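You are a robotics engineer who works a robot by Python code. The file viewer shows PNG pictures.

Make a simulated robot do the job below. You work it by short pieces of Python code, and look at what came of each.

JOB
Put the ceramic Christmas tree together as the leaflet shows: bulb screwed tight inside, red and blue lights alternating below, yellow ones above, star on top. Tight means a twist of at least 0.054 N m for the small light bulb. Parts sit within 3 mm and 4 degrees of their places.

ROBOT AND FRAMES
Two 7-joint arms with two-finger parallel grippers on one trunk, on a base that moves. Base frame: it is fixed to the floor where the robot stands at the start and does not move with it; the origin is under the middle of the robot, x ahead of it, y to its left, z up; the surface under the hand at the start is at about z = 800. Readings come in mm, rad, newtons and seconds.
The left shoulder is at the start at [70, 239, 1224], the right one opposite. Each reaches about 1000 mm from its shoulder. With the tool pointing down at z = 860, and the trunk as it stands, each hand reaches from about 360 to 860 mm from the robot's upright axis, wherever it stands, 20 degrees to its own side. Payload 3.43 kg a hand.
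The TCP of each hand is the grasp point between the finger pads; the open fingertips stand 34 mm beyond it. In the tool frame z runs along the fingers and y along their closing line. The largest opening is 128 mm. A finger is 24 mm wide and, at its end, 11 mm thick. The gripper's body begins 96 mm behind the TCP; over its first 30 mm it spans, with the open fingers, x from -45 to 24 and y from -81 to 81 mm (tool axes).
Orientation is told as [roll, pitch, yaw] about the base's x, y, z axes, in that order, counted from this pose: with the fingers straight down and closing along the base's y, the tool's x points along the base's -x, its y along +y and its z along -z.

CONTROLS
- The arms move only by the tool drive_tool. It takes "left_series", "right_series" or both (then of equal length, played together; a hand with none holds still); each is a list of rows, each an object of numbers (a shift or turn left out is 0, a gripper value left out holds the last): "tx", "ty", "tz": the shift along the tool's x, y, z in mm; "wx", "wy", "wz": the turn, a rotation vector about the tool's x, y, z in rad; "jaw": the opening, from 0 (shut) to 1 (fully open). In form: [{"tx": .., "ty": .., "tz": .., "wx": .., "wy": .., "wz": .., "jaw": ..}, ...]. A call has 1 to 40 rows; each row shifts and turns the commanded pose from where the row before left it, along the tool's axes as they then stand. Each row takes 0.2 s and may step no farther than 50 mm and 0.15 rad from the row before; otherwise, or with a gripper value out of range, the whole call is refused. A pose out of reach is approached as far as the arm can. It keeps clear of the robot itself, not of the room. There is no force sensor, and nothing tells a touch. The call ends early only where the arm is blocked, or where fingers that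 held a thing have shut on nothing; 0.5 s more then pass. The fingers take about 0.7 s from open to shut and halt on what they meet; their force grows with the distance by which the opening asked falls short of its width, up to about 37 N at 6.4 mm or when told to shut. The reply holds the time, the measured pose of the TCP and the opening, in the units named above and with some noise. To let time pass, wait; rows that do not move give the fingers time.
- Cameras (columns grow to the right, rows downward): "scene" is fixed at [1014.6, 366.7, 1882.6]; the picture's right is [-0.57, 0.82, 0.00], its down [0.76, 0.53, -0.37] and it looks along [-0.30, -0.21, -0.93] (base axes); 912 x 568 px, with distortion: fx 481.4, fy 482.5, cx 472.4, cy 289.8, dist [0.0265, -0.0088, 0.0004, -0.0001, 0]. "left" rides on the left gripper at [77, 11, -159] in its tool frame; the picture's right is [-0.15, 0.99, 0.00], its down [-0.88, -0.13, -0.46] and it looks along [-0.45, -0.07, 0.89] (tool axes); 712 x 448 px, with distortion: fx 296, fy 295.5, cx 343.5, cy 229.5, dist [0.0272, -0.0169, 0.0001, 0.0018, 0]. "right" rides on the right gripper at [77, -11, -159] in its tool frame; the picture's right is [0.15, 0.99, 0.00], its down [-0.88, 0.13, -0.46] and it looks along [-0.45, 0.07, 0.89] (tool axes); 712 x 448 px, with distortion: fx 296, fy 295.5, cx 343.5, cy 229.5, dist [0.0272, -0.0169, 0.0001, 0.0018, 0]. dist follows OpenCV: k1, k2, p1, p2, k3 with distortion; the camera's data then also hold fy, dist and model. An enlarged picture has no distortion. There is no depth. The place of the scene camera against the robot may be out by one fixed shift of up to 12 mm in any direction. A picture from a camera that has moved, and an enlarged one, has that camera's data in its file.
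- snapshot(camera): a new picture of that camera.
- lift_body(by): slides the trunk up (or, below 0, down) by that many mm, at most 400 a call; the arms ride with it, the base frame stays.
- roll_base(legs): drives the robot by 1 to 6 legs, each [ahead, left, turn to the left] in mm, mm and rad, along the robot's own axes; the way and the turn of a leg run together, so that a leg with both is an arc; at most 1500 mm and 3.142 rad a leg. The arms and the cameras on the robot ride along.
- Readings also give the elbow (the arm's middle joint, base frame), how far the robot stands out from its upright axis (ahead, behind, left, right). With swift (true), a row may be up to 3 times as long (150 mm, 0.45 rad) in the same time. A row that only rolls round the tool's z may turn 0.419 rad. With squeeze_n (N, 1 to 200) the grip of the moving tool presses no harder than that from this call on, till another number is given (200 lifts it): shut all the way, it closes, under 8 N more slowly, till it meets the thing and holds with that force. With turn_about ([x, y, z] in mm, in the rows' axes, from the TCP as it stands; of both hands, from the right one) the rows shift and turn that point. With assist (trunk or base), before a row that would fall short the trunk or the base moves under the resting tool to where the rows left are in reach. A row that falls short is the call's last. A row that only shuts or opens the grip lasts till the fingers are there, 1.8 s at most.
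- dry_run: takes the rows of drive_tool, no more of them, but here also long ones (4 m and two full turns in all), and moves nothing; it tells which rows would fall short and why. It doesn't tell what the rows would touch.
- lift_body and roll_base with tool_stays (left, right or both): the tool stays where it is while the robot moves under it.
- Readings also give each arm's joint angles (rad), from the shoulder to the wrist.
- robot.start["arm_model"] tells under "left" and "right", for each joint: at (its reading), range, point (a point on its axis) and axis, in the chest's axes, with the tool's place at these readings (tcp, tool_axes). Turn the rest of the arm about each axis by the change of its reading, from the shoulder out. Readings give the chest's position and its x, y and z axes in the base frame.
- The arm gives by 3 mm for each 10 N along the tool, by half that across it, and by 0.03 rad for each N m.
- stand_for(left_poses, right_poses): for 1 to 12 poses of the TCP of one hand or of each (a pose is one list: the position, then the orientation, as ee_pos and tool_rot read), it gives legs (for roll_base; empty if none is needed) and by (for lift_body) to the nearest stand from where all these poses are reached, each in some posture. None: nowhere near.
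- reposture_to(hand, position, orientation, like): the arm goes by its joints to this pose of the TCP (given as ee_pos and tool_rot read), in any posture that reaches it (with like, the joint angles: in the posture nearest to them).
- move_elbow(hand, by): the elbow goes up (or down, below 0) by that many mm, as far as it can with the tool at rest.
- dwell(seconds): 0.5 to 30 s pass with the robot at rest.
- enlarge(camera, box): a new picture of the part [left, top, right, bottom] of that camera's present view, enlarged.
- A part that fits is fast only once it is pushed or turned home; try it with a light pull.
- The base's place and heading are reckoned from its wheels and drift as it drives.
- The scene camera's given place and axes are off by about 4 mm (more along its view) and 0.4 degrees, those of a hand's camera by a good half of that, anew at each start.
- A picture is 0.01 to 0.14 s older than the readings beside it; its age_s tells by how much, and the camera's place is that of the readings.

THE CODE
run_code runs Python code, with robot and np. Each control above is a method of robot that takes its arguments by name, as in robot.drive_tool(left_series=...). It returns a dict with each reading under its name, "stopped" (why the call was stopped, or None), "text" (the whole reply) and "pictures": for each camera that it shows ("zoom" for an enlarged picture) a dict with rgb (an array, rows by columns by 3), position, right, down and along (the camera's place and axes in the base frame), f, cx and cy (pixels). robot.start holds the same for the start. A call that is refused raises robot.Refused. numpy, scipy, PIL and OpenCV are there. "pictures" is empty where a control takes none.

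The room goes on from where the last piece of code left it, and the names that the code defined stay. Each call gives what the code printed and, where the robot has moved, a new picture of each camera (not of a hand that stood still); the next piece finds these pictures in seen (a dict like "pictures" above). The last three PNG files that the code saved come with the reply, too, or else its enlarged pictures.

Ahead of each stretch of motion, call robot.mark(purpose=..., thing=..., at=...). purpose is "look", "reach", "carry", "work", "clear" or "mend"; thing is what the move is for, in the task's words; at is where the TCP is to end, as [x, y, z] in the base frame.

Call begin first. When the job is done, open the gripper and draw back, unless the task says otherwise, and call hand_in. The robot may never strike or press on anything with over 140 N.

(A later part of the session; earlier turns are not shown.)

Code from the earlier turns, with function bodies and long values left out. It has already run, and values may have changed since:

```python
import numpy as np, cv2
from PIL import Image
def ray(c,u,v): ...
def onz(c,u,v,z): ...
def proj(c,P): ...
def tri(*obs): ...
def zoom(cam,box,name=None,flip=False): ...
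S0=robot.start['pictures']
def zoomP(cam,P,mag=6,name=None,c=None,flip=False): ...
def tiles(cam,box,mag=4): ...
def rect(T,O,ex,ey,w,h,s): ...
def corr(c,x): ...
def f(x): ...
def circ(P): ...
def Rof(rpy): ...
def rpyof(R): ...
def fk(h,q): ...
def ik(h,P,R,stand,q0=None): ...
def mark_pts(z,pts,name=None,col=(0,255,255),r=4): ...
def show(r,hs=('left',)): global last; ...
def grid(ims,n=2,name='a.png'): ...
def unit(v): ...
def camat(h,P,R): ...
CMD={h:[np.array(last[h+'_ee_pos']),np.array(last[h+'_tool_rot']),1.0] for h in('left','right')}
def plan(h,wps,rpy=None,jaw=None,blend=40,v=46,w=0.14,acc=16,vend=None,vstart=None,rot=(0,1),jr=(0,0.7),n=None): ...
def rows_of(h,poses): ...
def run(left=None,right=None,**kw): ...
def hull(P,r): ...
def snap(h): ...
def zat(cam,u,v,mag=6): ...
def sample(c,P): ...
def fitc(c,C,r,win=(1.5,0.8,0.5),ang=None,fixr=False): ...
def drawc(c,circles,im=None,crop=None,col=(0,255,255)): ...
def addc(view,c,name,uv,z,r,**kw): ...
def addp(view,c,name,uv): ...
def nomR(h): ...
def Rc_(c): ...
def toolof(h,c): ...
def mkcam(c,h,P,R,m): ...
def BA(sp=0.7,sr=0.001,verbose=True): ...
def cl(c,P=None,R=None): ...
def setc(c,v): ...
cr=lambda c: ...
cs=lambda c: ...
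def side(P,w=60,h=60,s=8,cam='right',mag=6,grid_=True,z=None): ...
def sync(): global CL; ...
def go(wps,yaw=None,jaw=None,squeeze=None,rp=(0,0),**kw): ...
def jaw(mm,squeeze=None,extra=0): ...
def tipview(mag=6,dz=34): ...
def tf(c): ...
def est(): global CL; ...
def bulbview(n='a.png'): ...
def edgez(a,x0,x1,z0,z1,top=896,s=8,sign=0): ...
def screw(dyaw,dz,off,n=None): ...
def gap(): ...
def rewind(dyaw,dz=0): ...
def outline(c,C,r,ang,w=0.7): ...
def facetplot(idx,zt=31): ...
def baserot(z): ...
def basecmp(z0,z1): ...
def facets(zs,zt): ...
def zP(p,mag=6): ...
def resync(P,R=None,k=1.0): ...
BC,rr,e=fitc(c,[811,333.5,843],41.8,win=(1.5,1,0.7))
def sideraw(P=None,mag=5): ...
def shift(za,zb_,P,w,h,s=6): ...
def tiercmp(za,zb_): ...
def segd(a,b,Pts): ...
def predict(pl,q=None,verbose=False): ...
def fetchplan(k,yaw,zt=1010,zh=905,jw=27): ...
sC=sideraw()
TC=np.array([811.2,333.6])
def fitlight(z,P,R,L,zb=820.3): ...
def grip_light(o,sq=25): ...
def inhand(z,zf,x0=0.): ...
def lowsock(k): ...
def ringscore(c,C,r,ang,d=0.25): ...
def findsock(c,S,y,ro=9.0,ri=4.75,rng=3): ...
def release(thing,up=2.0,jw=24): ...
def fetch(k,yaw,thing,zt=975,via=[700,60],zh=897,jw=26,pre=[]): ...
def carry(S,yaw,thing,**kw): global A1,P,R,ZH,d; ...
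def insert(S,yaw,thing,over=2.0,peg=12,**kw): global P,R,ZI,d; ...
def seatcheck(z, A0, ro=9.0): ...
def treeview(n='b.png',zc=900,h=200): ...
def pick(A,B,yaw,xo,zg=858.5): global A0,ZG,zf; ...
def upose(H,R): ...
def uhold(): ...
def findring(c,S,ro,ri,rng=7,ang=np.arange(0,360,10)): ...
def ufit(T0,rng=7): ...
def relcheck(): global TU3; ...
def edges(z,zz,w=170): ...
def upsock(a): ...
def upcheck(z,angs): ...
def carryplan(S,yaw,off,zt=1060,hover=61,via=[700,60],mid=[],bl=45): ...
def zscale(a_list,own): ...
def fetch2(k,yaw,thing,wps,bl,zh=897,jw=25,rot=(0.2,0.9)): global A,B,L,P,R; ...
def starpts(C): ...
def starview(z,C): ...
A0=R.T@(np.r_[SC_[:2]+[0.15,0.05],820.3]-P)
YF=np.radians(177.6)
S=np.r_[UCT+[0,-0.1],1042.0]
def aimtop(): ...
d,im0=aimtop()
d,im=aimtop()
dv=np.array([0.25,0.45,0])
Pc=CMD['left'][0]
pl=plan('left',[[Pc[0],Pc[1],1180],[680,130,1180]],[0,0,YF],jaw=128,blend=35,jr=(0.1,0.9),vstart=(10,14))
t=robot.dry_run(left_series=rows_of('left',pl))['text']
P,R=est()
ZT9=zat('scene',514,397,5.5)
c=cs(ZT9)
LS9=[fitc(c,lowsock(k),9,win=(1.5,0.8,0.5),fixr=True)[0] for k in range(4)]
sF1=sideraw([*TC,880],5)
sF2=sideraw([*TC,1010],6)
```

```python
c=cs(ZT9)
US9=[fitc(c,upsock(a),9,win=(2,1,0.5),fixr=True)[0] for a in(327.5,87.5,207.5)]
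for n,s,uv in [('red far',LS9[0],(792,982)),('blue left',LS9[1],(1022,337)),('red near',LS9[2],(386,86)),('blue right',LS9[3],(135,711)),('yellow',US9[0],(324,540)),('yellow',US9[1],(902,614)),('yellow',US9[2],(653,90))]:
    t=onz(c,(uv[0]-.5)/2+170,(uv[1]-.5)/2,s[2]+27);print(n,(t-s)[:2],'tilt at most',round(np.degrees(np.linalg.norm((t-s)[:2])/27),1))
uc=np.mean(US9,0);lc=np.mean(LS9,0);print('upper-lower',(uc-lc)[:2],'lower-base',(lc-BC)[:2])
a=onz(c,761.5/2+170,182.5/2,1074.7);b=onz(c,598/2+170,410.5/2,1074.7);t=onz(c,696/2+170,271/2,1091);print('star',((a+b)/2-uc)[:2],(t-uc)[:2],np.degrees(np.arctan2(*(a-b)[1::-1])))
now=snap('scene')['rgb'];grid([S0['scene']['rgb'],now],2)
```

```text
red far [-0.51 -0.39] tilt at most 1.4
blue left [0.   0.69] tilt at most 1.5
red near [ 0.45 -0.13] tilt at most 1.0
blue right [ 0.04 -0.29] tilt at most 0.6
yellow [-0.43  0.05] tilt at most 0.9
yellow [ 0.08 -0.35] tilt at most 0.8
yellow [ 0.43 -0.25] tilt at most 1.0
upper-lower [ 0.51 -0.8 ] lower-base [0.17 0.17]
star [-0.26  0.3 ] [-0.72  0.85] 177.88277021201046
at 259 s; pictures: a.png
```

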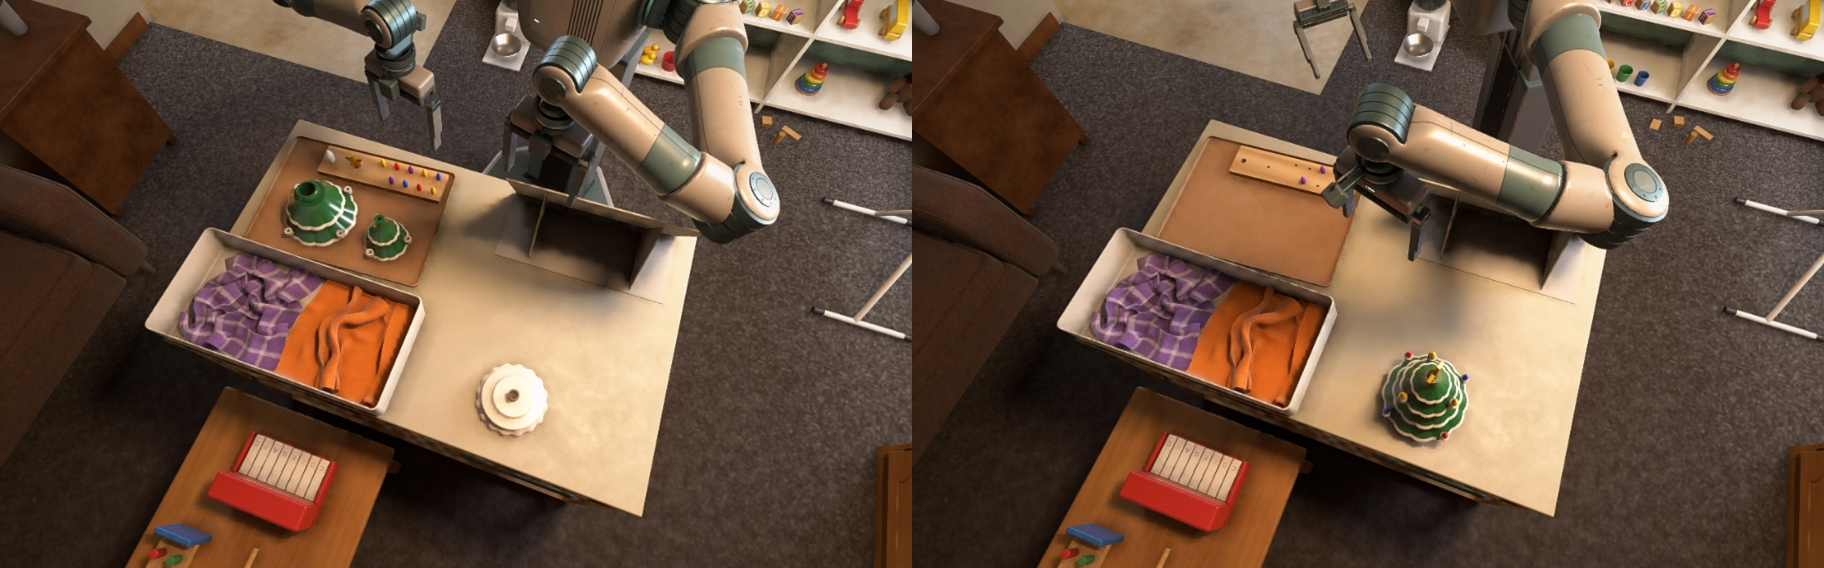

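Request:
hand_in()

```text
Handed in.
```

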